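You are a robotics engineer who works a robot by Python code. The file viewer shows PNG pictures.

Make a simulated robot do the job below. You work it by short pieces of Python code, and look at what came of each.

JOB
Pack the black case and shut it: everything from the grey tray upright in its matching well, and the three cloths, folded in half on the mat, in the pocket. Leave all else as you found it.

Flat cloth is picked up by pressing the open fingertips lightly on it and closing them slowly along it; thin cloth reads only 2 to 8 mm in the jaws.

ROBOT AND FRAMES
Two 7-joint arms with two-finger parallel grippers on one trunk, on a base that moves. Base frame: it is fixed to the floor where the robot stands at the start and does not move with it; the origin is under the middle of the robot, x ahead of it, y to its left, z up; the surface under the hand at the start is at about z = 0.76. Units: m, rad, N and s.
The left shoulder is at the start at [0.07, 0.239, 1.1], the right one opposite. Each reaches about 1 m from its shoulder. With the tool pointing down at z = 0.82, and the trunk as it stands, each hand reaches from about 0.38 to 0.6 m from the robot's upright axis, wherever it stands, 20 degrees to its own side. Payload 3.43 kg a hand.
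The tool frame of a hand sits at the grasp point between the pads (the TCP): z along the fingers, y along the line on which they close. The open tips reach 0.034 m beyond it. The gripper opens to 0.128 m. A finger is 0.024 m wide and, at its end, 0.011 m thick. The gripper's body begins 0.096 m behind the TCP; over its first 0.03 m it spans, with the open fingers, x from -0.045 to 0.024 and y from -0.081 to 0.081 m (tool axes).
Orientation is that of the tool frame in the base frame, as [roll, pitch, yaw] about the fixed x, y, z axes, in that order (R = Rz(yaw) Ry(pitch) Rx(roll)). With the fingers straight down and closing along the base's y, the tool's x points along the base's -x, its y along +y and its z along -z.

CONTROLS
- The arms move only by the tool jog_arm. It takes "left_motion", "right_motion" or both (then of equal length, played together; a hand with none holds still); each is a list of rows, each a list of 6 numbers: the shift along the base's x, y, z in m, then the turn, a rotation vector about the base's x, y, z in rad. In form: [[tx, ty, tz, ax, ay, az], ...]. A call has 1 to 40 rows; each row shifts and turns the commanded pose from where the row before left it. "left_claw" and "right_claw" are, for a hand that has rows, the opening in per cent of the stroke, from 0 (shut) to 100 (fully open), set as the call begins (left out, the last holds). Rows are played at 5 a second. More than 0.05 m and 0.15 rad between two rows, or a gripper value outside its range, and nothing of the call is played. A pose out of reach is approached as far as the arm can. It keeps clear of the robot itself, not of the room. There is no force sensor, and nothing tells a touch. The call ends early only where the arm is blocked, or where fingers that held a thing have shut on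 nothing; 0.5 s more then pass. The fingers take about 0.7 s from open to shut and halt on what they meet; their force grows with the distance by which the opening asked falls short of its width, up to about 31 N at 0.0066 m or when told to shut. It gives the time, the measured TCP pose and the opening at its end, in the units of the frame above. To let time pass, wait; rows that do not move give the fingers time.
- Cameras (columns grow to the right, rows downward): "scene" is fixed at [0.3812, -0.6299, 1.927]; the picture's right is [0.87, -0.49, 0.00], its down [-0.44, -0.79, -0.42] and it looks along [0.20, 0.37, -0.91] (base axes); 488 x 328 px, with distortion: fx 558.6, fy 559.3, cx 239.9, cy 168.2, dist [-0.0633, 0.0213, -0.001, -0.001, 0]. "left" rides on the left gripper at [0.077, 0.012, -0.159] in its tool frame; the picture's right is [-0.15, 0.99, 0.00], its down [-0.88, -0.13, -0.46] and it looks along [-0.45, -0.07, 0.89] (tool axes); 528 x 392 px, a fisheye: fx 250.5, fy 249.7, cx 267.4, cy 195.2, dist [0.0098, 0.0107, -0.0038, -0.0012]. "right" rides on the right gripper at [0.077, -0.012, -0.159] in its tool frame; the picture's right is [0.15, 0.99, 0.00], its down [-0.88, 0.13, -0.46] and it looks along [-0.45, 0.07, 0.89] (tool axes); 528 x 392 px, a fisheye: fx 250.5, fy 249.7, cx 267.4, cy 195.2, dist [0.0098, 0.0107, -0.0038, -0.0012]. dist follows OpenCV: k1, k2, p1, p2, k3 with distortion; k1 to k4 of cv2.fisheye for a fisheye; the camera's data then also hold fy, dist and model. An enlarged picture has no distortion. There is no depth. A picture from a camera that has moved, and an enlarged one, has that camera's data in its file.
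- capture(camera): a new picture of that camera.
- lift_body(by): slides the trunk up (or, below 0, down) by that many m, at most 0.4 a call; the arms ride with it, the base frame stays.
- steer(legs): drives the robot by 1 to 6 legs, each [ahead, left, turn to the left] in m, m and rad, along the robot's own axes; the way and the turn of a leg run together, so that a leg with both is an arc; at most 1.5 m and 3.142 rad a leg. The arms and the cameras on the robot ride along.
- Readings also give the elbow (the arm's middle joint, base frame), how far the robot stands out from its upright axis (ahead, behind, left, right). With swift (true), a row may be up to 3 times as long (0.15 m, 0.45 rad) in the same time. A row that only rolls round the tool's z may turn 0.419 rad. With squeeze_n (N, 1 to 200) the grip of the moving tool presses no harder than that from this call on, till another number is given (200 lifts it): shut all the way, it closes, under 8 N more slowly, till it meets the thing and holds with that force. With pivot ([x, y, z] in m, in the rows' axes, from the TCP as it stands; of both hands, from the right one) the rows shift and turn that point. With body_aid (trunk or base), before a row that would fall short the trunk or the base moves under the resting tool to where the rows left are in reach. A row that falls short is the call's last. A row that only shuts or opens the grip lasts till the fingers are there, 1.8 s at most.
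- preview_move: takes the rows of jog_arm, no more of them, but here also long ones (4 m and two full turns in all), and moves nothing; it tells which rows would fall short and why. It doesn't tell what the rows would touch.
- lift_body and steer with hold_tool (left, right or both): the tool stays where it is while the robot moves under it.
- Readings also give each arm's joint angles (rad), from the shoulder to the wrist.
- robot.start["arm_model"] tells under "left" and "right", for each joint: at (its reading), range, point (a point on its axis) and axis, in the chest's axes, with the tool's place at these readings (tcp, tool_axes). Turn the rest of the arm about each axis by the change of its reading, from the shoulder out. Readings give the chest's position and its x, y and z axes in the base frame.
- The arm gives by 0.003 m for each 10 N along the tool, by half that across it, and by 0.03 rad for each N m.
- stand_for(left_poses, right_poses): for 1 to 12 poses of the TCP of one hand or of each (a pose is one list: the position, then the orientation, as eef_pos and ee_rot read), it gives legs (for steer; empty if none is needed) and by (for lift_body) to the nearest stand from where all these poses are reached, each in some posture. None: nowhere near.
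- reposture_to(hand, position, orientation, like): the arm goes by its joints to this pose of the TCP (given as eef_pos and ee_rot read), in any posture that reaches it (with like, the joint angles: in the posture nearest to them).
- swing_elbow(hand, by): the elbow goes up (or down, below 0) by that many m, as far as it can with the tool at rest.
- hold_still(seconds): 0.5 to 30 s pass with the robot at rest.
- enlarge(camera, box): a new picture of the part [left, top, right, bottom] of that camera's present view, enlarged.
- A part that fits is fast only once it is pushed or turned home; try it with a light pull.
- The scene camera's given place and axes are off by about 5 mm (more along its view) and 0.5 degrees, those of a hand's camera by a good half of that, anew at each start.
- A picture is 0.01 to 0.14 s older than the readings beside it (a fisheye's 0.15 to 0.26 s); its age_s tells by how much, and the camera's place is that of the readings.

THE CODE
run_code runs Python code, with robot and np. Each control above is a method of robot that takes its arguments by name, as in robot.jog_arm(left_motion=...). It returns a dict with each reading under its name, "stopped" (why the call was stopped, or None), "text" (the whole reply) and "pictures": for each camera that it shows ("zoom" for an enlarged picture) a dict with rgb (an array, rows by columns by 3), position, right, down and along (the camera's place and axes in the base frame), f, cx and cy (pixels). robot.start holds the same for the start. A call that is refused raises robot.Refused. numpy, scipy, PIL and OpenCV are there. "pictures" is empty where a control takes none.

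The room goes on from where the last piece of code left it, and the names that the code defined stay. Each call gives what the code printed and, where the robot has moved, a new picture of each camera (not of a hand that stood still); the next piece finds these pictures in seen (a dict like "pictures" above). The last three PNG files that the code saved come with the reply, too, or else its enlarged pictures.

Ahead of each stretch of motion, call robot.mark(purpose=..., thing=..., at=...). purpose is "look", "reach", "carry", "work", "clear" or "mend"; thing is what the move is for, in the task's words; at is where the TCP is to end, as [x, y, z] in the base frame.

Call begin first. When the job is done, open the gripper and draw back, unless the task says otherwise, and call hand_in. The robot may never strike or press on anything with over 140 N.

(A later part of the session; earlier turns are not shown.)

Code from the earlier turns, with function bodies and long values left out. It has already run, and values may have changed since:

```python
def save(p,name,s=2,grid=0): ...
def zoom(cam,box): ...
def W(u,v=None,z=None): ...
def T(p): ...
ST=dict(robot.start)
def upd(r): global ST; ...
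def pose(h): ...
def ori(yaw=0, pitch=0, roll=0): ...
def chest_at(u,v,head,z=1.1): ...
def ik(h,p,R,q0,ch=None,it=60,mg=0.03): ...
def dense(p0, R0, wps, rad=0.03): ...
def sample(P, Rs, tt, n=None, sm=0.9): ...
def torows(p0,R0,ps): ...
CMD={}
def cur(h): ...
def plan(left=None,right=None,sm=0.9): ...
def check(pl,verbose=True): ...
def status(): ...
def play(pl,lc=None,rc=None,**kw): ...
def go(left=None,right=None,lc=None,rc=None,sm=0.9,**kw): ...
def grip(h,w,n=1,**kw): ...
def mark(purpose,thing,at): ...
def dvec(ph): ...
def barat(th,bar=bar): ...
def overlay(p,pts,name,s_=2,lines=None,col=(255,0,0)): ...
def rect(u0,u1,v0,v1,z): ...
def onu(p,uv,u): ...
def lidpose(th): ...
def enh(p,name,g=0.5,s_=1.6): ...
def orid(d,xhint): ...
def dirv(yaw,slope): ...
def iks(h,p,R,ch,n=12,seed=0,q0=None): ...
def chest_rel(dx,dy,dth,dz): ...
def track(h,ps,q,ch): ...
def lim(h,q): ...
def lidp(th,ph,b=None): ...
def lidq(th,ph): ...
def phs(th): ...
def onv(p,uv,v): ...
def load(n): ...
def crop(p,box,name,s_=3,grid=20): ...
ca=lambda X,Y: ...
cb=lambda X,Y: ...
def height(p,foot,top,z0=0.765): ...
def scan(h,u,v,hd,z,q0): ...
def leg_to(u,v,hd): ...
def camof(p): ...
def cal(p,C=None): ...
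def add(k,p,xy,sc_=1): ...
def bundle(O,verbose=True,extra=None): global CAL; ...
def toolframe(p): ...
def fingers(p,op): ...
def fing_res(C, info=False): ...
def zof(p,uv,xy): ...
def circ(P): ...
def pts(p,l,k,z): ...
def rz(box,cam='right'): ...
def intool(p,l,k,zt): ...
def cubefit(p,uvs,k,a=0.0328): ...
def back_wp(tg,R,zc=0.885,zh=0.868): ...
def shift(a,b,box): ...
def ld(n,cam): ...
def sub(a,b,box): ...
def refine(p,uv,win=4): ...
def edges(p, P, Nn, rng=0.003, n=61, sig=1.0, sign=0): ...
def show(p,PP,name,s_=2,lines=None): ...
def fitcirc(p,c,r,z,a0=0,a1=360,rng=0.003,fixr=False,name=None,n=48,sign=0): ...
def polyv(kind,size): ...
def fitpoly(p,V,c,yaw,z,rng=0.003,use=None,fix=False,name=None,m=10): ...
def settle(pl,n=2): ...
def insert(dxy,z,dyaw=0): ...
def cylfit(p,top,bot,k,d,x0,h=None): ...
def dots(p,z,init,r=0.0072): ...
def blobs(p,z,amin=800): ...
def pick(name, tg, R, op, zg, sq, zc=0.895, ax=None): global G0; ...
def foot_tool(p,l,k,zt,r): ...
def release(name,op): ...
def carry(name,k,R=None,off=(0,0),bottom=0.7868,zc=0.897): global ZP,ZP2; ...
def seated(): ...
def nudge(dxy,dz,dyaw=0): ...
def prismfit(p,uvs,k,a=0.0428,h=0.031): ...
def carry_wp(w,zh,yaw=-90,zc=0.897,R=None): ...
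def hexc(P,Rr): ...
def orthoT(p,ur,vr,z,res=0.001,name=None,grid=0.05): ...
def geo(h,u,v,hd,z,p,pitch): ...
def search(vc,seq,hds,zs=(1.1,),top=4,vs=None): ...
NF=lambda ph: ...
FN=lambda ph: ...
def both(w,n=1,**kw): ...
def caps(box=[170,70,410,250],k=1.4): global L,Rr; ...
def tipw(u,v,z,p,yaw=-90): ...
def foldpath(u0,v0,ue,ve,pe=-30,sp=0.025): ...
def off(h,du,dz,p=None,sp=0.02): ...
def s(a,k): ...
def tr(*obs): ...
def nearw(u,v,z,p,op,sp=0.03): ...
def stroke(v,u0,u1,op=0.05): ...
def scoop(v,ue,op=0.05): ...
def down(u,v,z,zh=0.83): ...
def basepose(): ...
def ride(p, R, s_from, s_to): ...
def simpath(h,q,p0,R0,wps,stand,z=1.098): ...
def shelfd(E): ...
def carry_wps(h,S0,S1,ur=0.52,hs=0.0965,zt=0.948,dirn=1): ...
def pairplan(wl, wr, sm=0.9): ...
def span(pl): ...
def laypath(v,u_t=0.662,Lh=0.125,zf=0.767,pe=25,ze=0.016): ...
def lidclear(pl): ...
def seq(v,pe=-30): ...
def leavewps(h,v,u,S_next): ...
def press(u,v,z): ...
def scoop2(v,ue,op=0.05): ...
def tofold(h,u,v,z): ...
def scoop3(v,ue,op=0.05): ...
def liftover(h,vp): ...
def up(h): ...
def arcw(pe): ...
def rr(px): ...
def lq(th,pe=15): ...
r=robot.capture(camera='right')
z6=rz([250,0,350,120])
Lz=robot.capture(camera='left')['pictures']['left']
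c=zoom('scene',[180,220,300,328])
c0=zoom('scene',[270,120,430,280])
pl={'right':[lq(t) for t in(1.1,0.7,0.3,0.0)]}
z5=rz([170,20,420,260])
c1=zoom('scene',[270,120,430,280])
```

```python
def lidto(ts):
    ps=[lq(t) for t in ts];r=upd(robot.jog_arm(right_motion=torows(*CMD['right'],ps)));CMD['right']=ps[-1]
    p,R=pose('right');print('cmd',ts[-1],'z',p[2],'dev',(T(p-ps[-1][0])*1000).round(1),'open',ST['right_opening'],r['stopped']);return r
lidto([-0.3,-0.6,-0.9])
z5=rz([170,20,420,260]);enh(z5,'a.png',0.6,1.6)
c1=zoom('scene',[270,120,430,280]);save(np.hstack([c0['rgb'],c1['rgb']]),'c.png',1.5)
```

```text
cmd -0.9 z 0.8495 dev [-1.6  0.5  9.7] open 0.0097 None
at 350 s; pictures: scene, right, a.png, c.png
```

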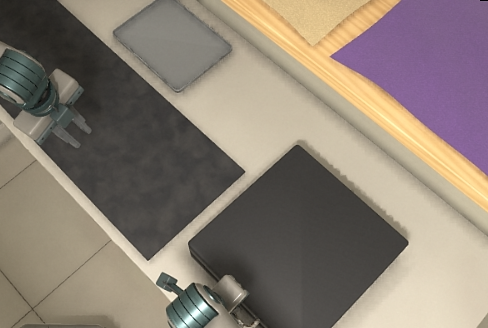

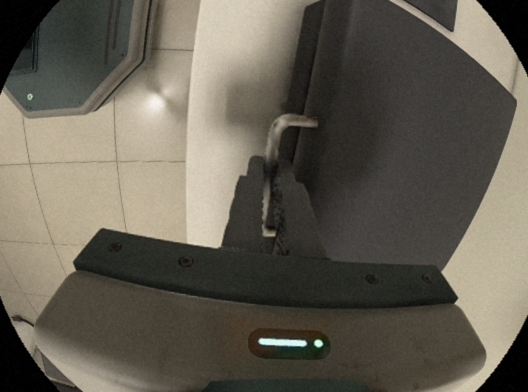

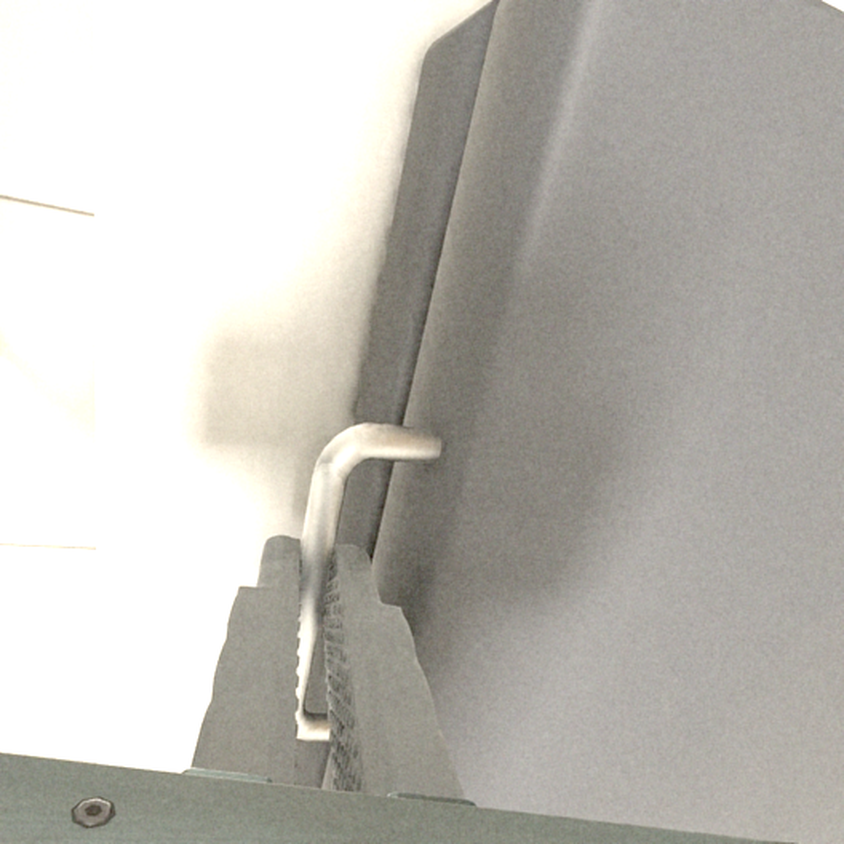

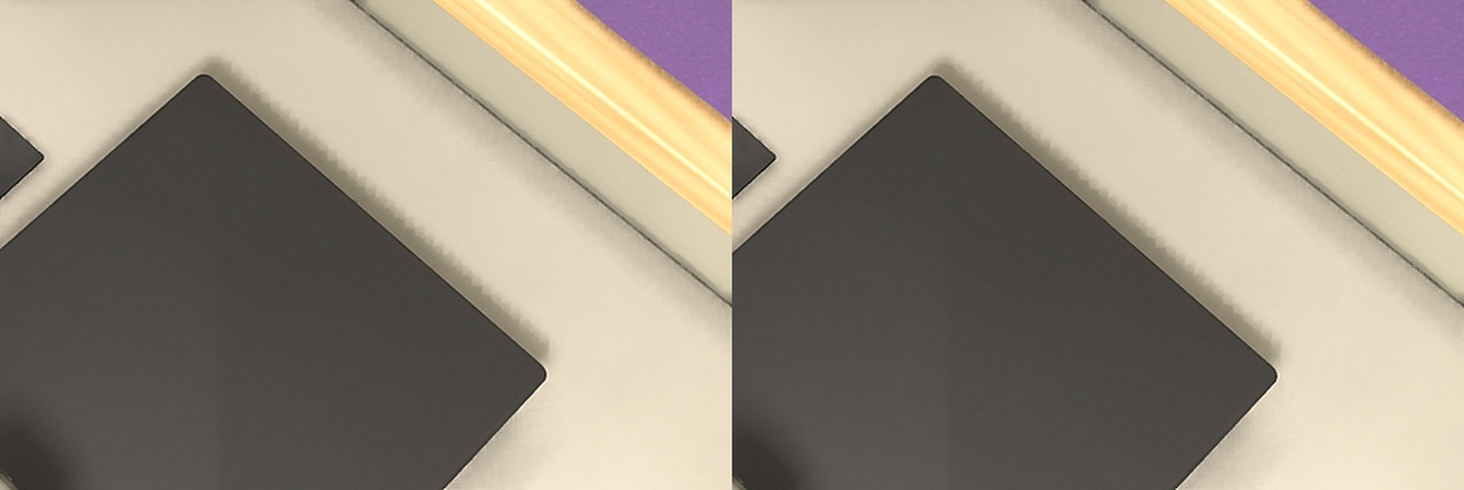

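```python
lidto([-1.2,-1.5,-1.7])
z5=rz([170,20,420,260]);enh(z5,'a.png',0.6,1.6)
c1=zoom('scene',[270,120,430,280]);save(np.hstack([c0['rgb'],c1['rgb']]),'c.png',1.5)
```

```text
cmd -1.7 z 0.8481 dev [-1.5  0.5 13.3] open 0.0097 None
at 350 s; pictures: scene, a.png, c.png
```

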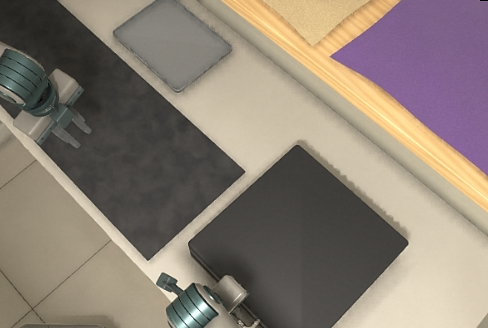

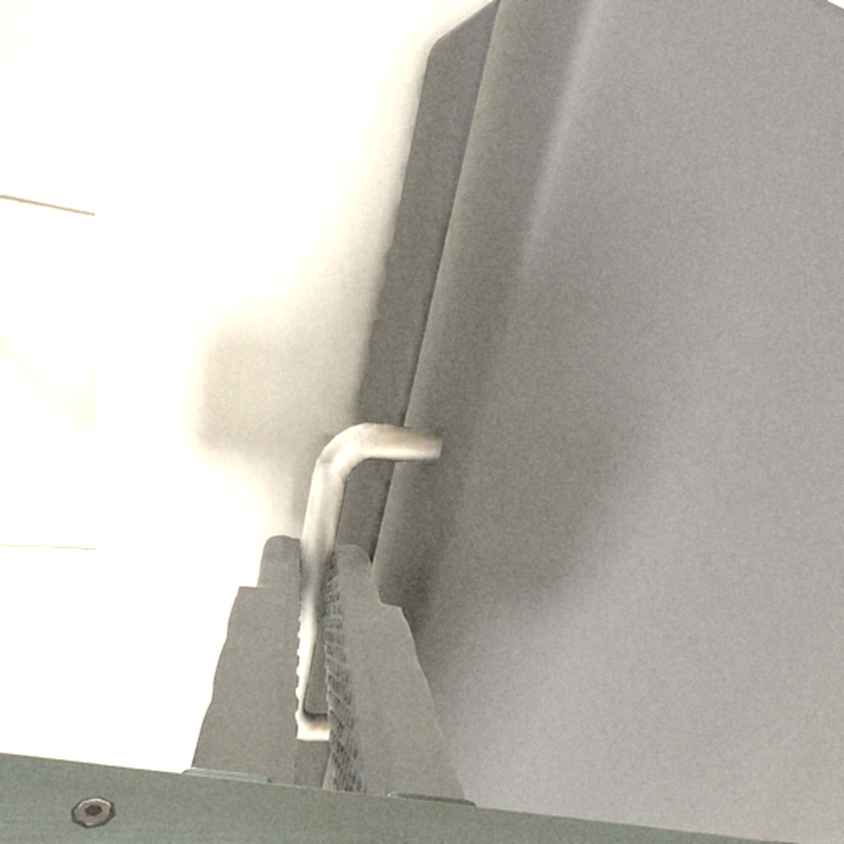

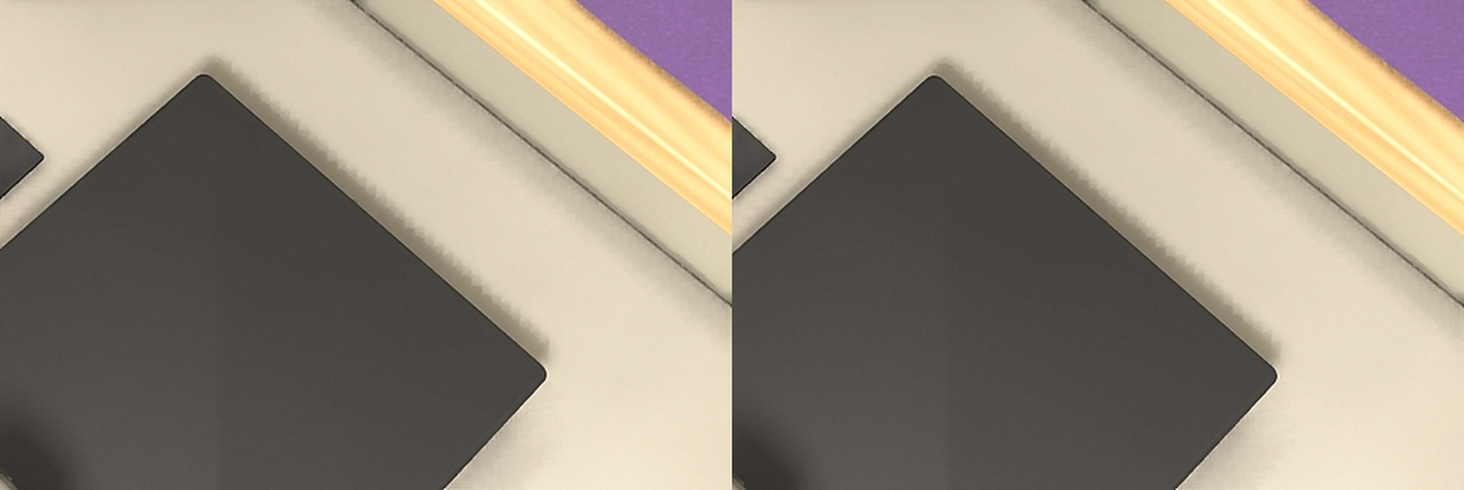

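```python
lidto([-1.0,-0.3,0.3,0.6,0.75])
z5=rz([170,20,420,260]);enh(z5,'a.png',0.6,1.6)
```

```text
cmd 0.75 z 0.8516 dev [-2.  -0.7  1.4] open 0.0097 None
at 352 s; pictures: scene, right, a.png
```

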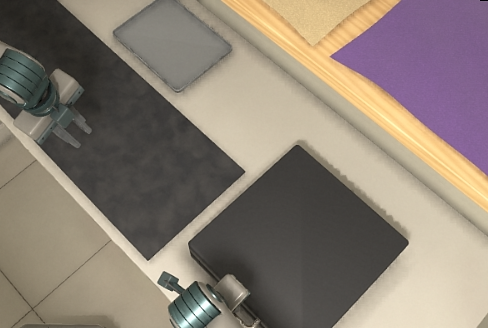

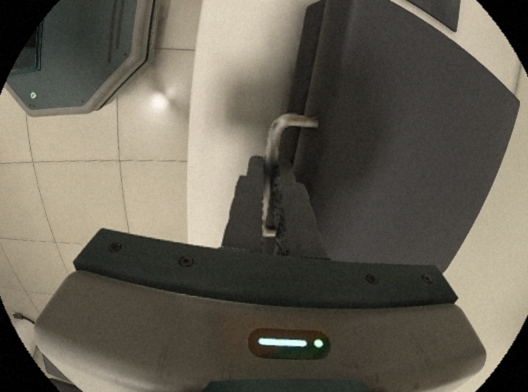

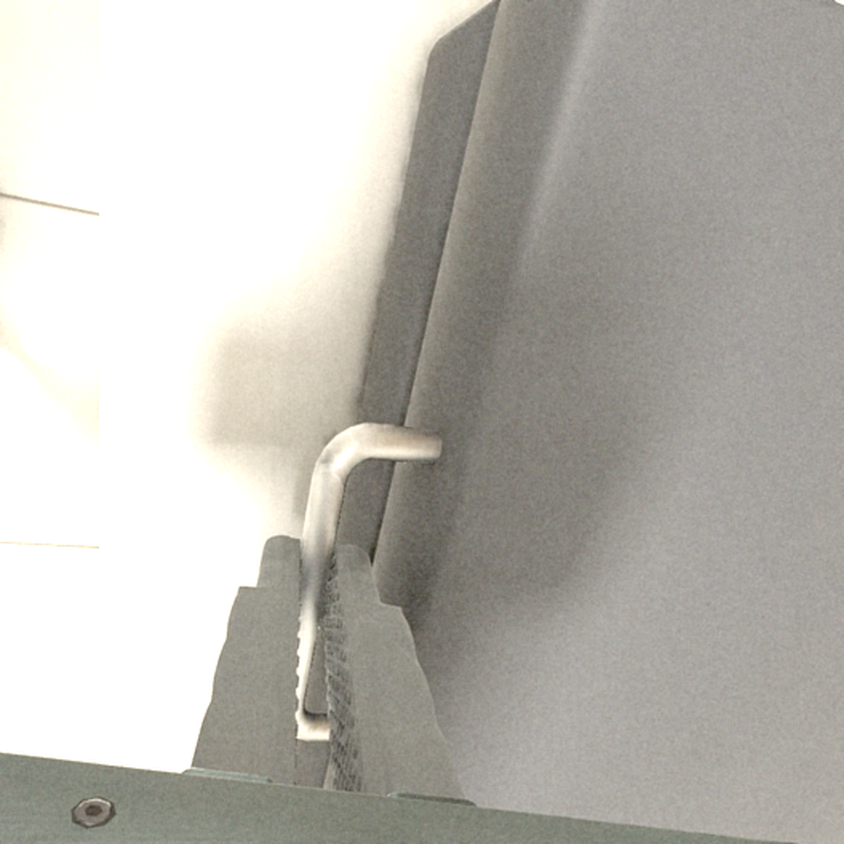

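```python
lidto([1.0,1.25])
z6=rz([170,20,420,260]);enh(z6,'a.png',0.6,1.6)
```

```text
cmd 1.25 z 0.8544 dev [-1.9 -0.7  1. ] open 0.0097 None
at 353 s; pictures: scene, a.png
```

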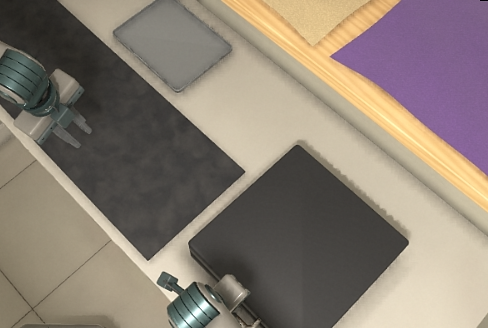

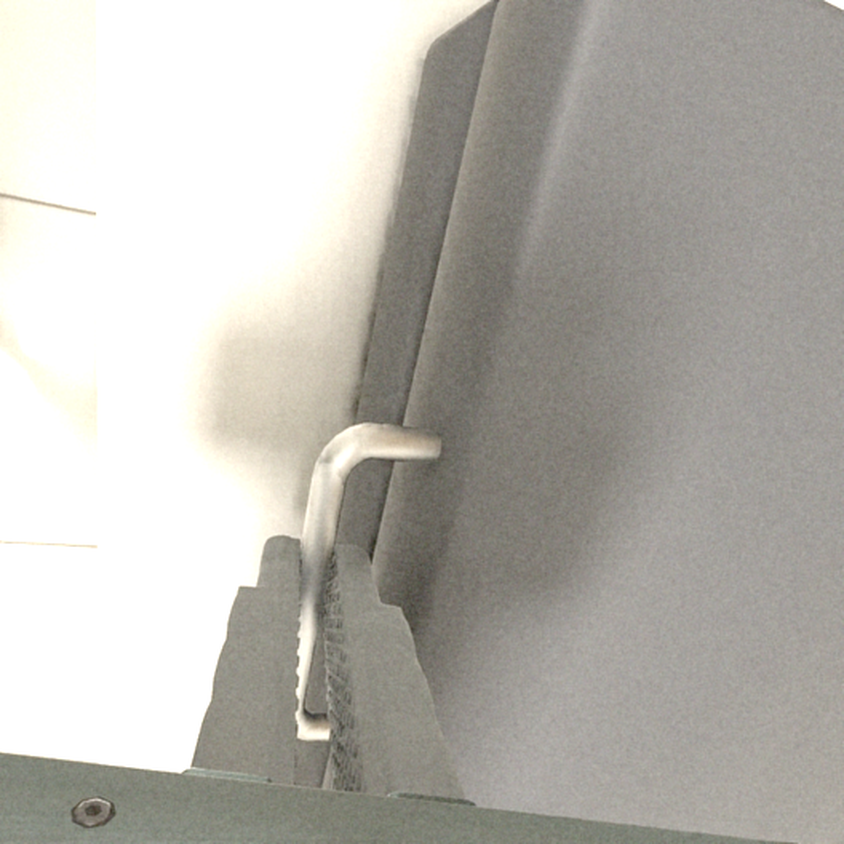

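```python
ca=zoom('scene',[180,225,240,285])
lidto([1.6,1.9])
z7=rz([170,20,420,260]);enh(z7,'a.png',0.6,1.6)
cb=zoom('scene',[180,225,240,285]);enh({'rgb':np.hstack([ca['rgb'],cb['rgb']])},'c.png',0.5,1.5)
```

```text
cmd 1.9 z 0.8588 dev [-1.5 -0.7  1.4] open 0.0097 None
at 353 s; pictures: scene, right, a.png, c.png
```

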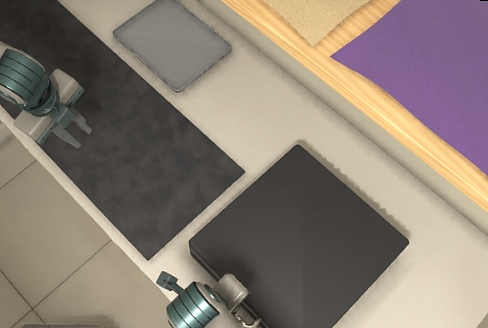

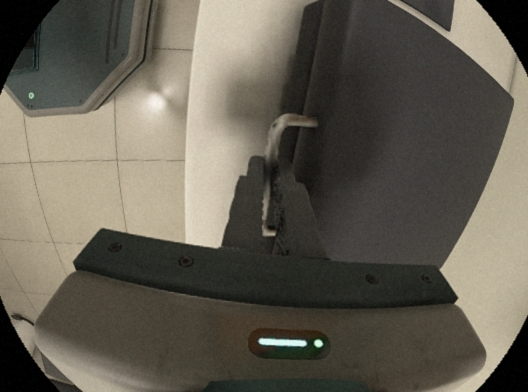

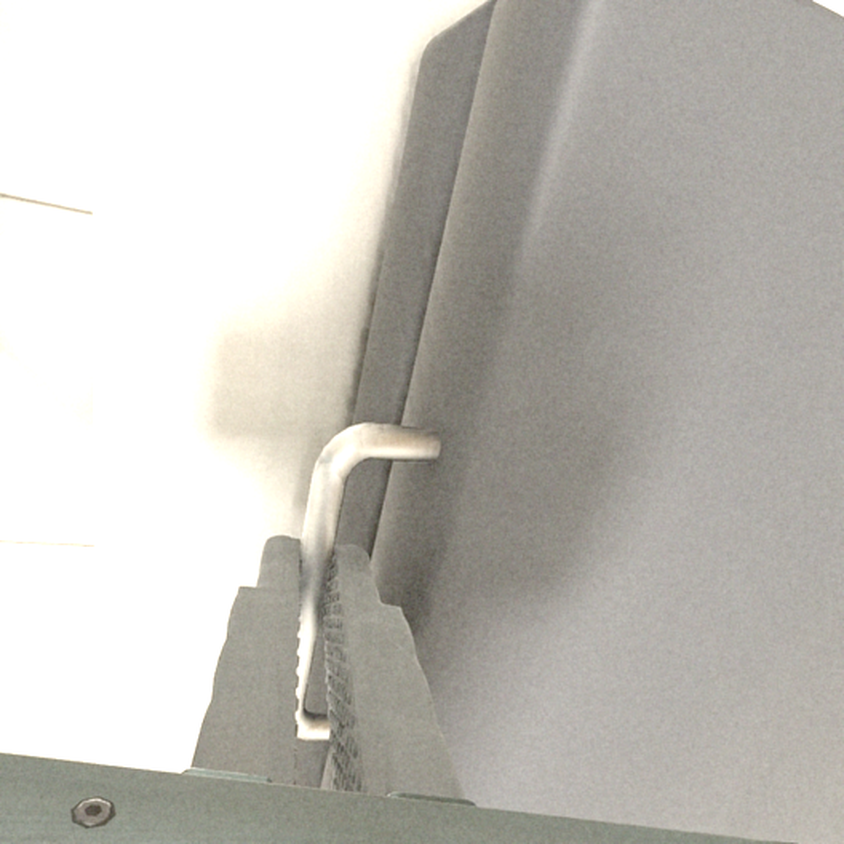

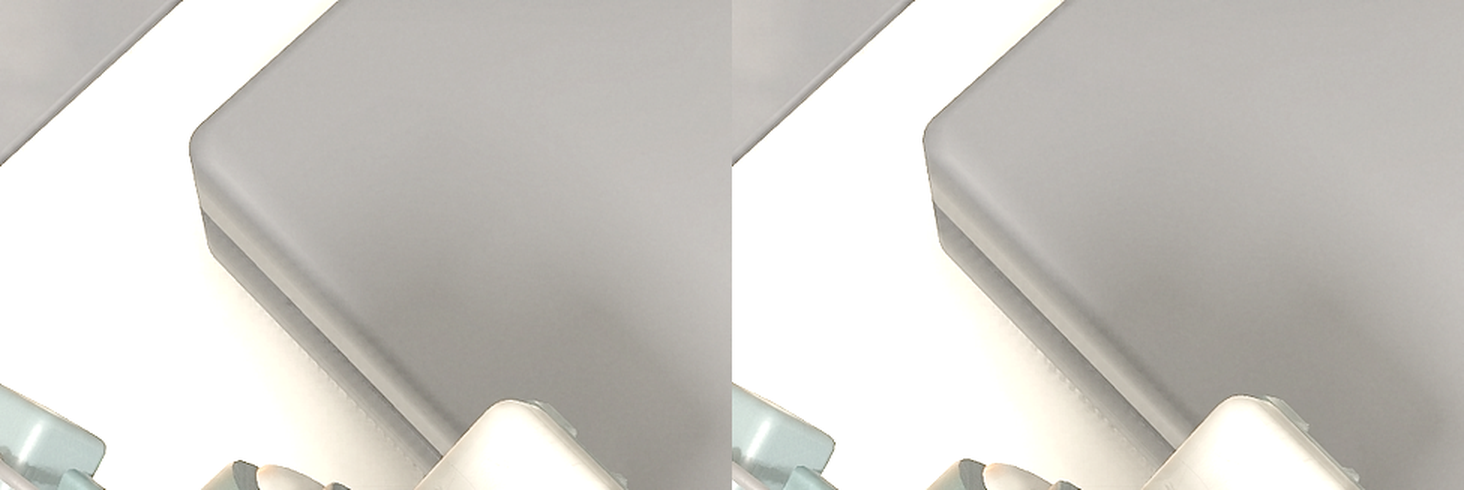

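```python
lidto([1.3,0.8,0.5])
p0,R0=cur('right')
pl=plan(right=[(p0+R0.apply([0,0,-0.045]),R0,0.018)],sm=0.5);pl={'right':[cur('right')]*2+pl['right']}
mark('clear','case lid',W(0.31,-0.558,0.99))
play(pl,rc=0.02);status()
z8=rz([170,20,420,260]);enh(z8,'a.png',0.6,1.6)
```

```text
cmd 0.5 z 0.8507 dev [-2.5 -0.7  2. ] open 0.0097 None
left T [ 0.3396 -0.1009  0.9503] open 0.0256 elbow [0.149 0.193 1.269] q [ 2.19  0.85 -2.13  2.21  1.69 -1.23 -0.14] dev [-0.4 -0.9  0.3] 0.003
right T [ 0.3105 -0.5579  0.8926] open 0.0197 elbow [ 0.194 -0.892  1.123] q [ 1.63  0.86 -1.58  2.38 -1.79  1.55 -0.05] dev [-0.4  0.1  0.5] 0.003
t 357.0 base [-0.1789 -0.3474] head -0.0 chest z 1.1049 stopped None
at 357 s; pictures: scene, right, a.png
```

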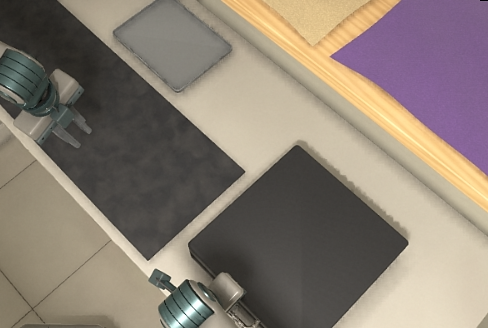

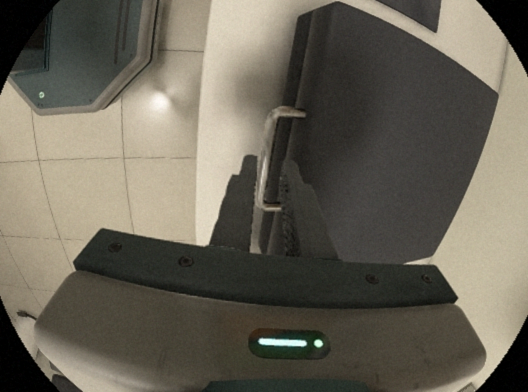

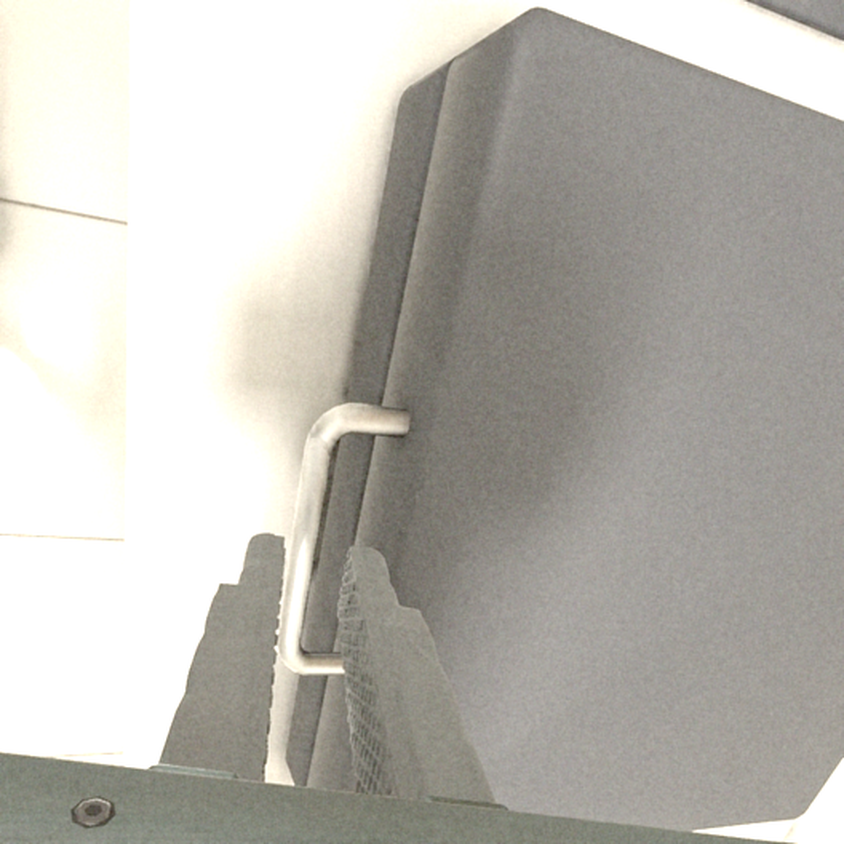

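```python
pl=plan(right=[(W(0.305,-0.558,1.0),ori(-90,12),0.04)])
pl['left']=[cur('left')]*len(pl['right'])
mark('clear','black case',pl['right'][-1][0])
play(pl,lc=0.128,rc=0.128);status()
s0=robot.start['pictures']['scene'];s1=robot.capture(camera='scene')['pictures']['scene']
save(np.hstack([s0['rgb'],s1['rgb']]),'a.png',1.6)
save((s0['rgb']//2+s1['rgb']//2).astype(np.uint8),'b.png',2.2)
z9=rz([200,20,400,220]);enh(z9,'c.png',0.6,1.6)
```

```text
left T [ 0.3396 -0.1006  0.9502] open 0.1278 elbow [0.148 0.194 1.267] q [ 2.2   0.85 -2.12  2.2   1.69 -1.23 -0.14] dev [-0.4 -0.6  0.2] 0.004
right T [ 0.3046 -0.5576  1.0006] open 0.1275 elbow [ 0.188 -0.885  1.186] q [ 1.83  0.84 -1.46  2.29 -1.46  1.66 -0.12] dev [-0.4  0.4  0.6] 0.006
t 358.4 base [-0.1789 -0.3474] head -0.0 chest z 1.1026 stopped None
at 358 s; pictures: scene, right, left, a.png, b.png, c.png
```

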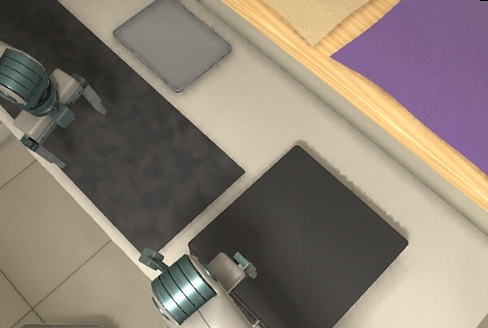

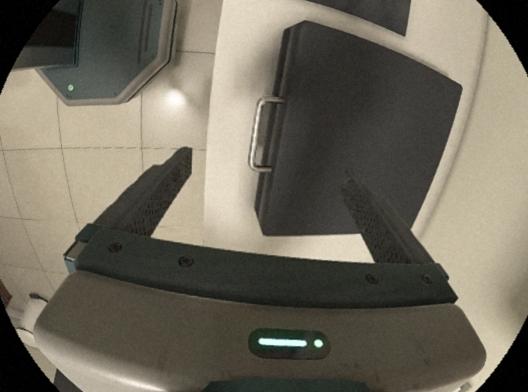

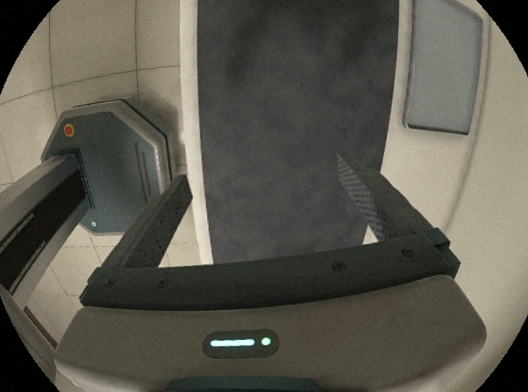

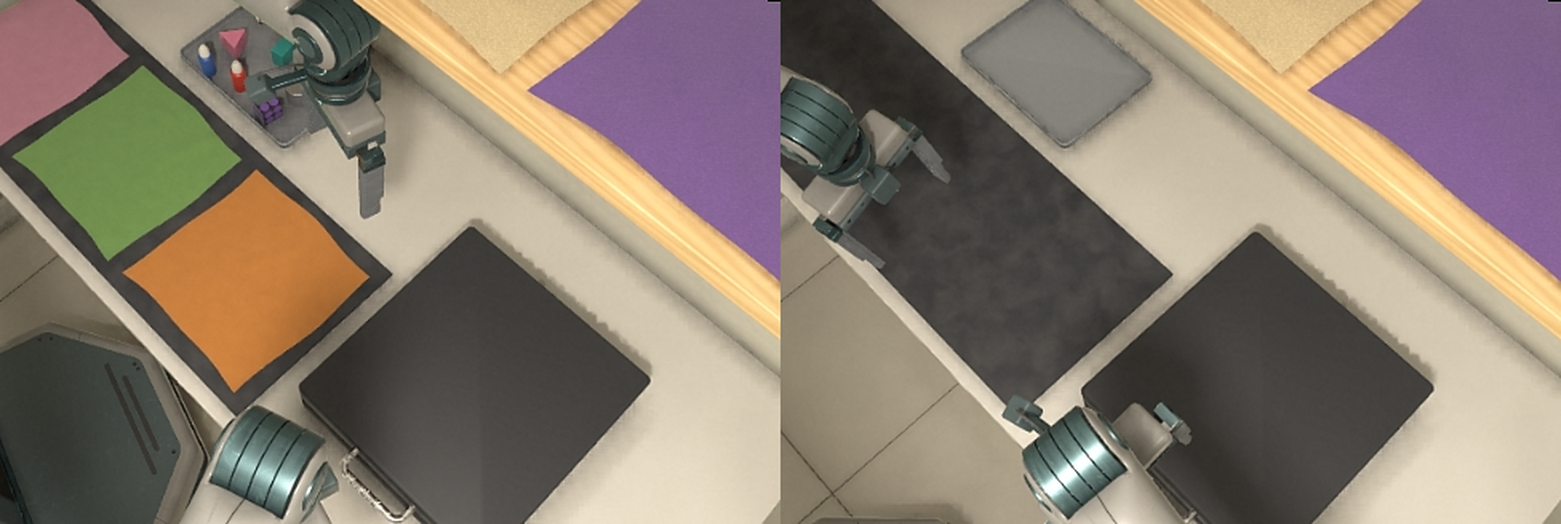

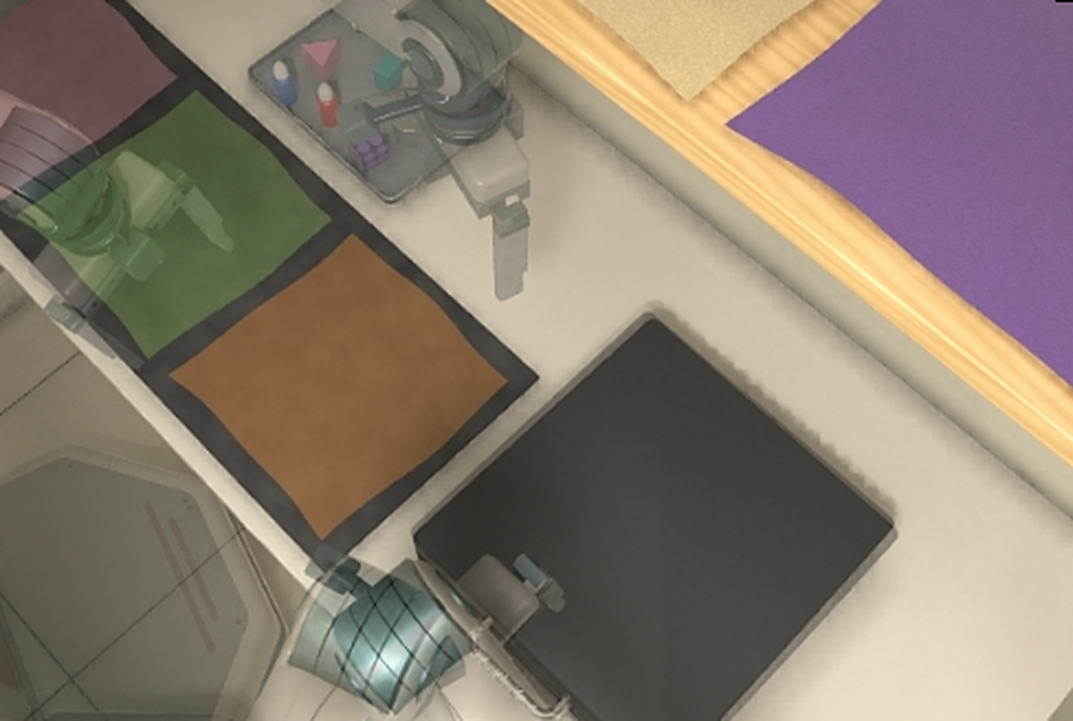

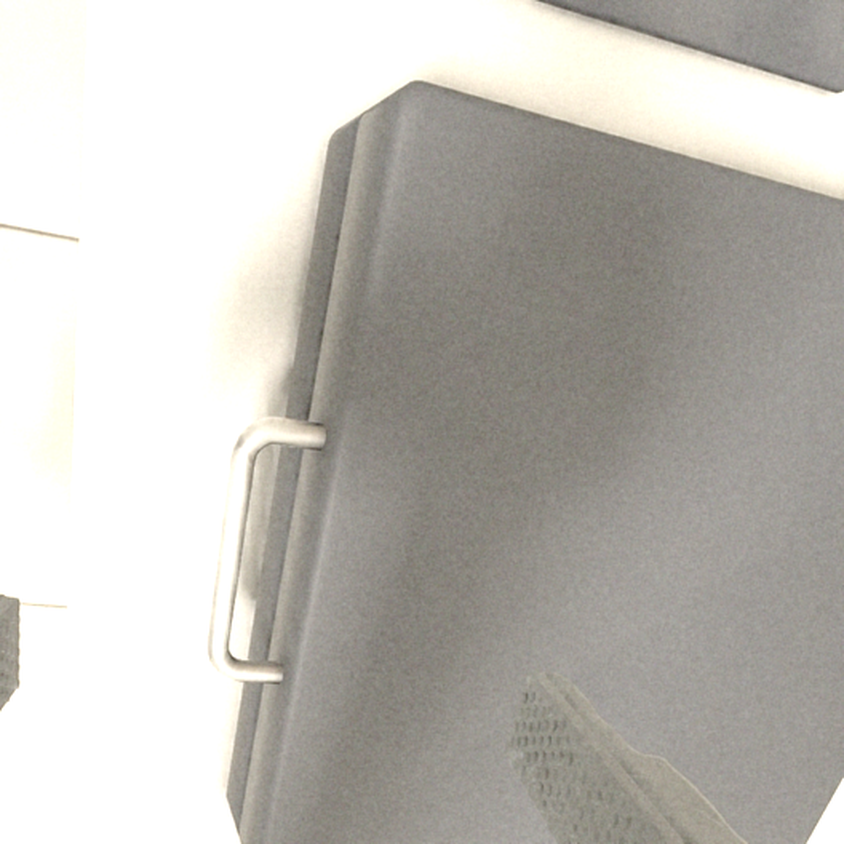

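Request:
hand_in()

```text
Handed in.
```

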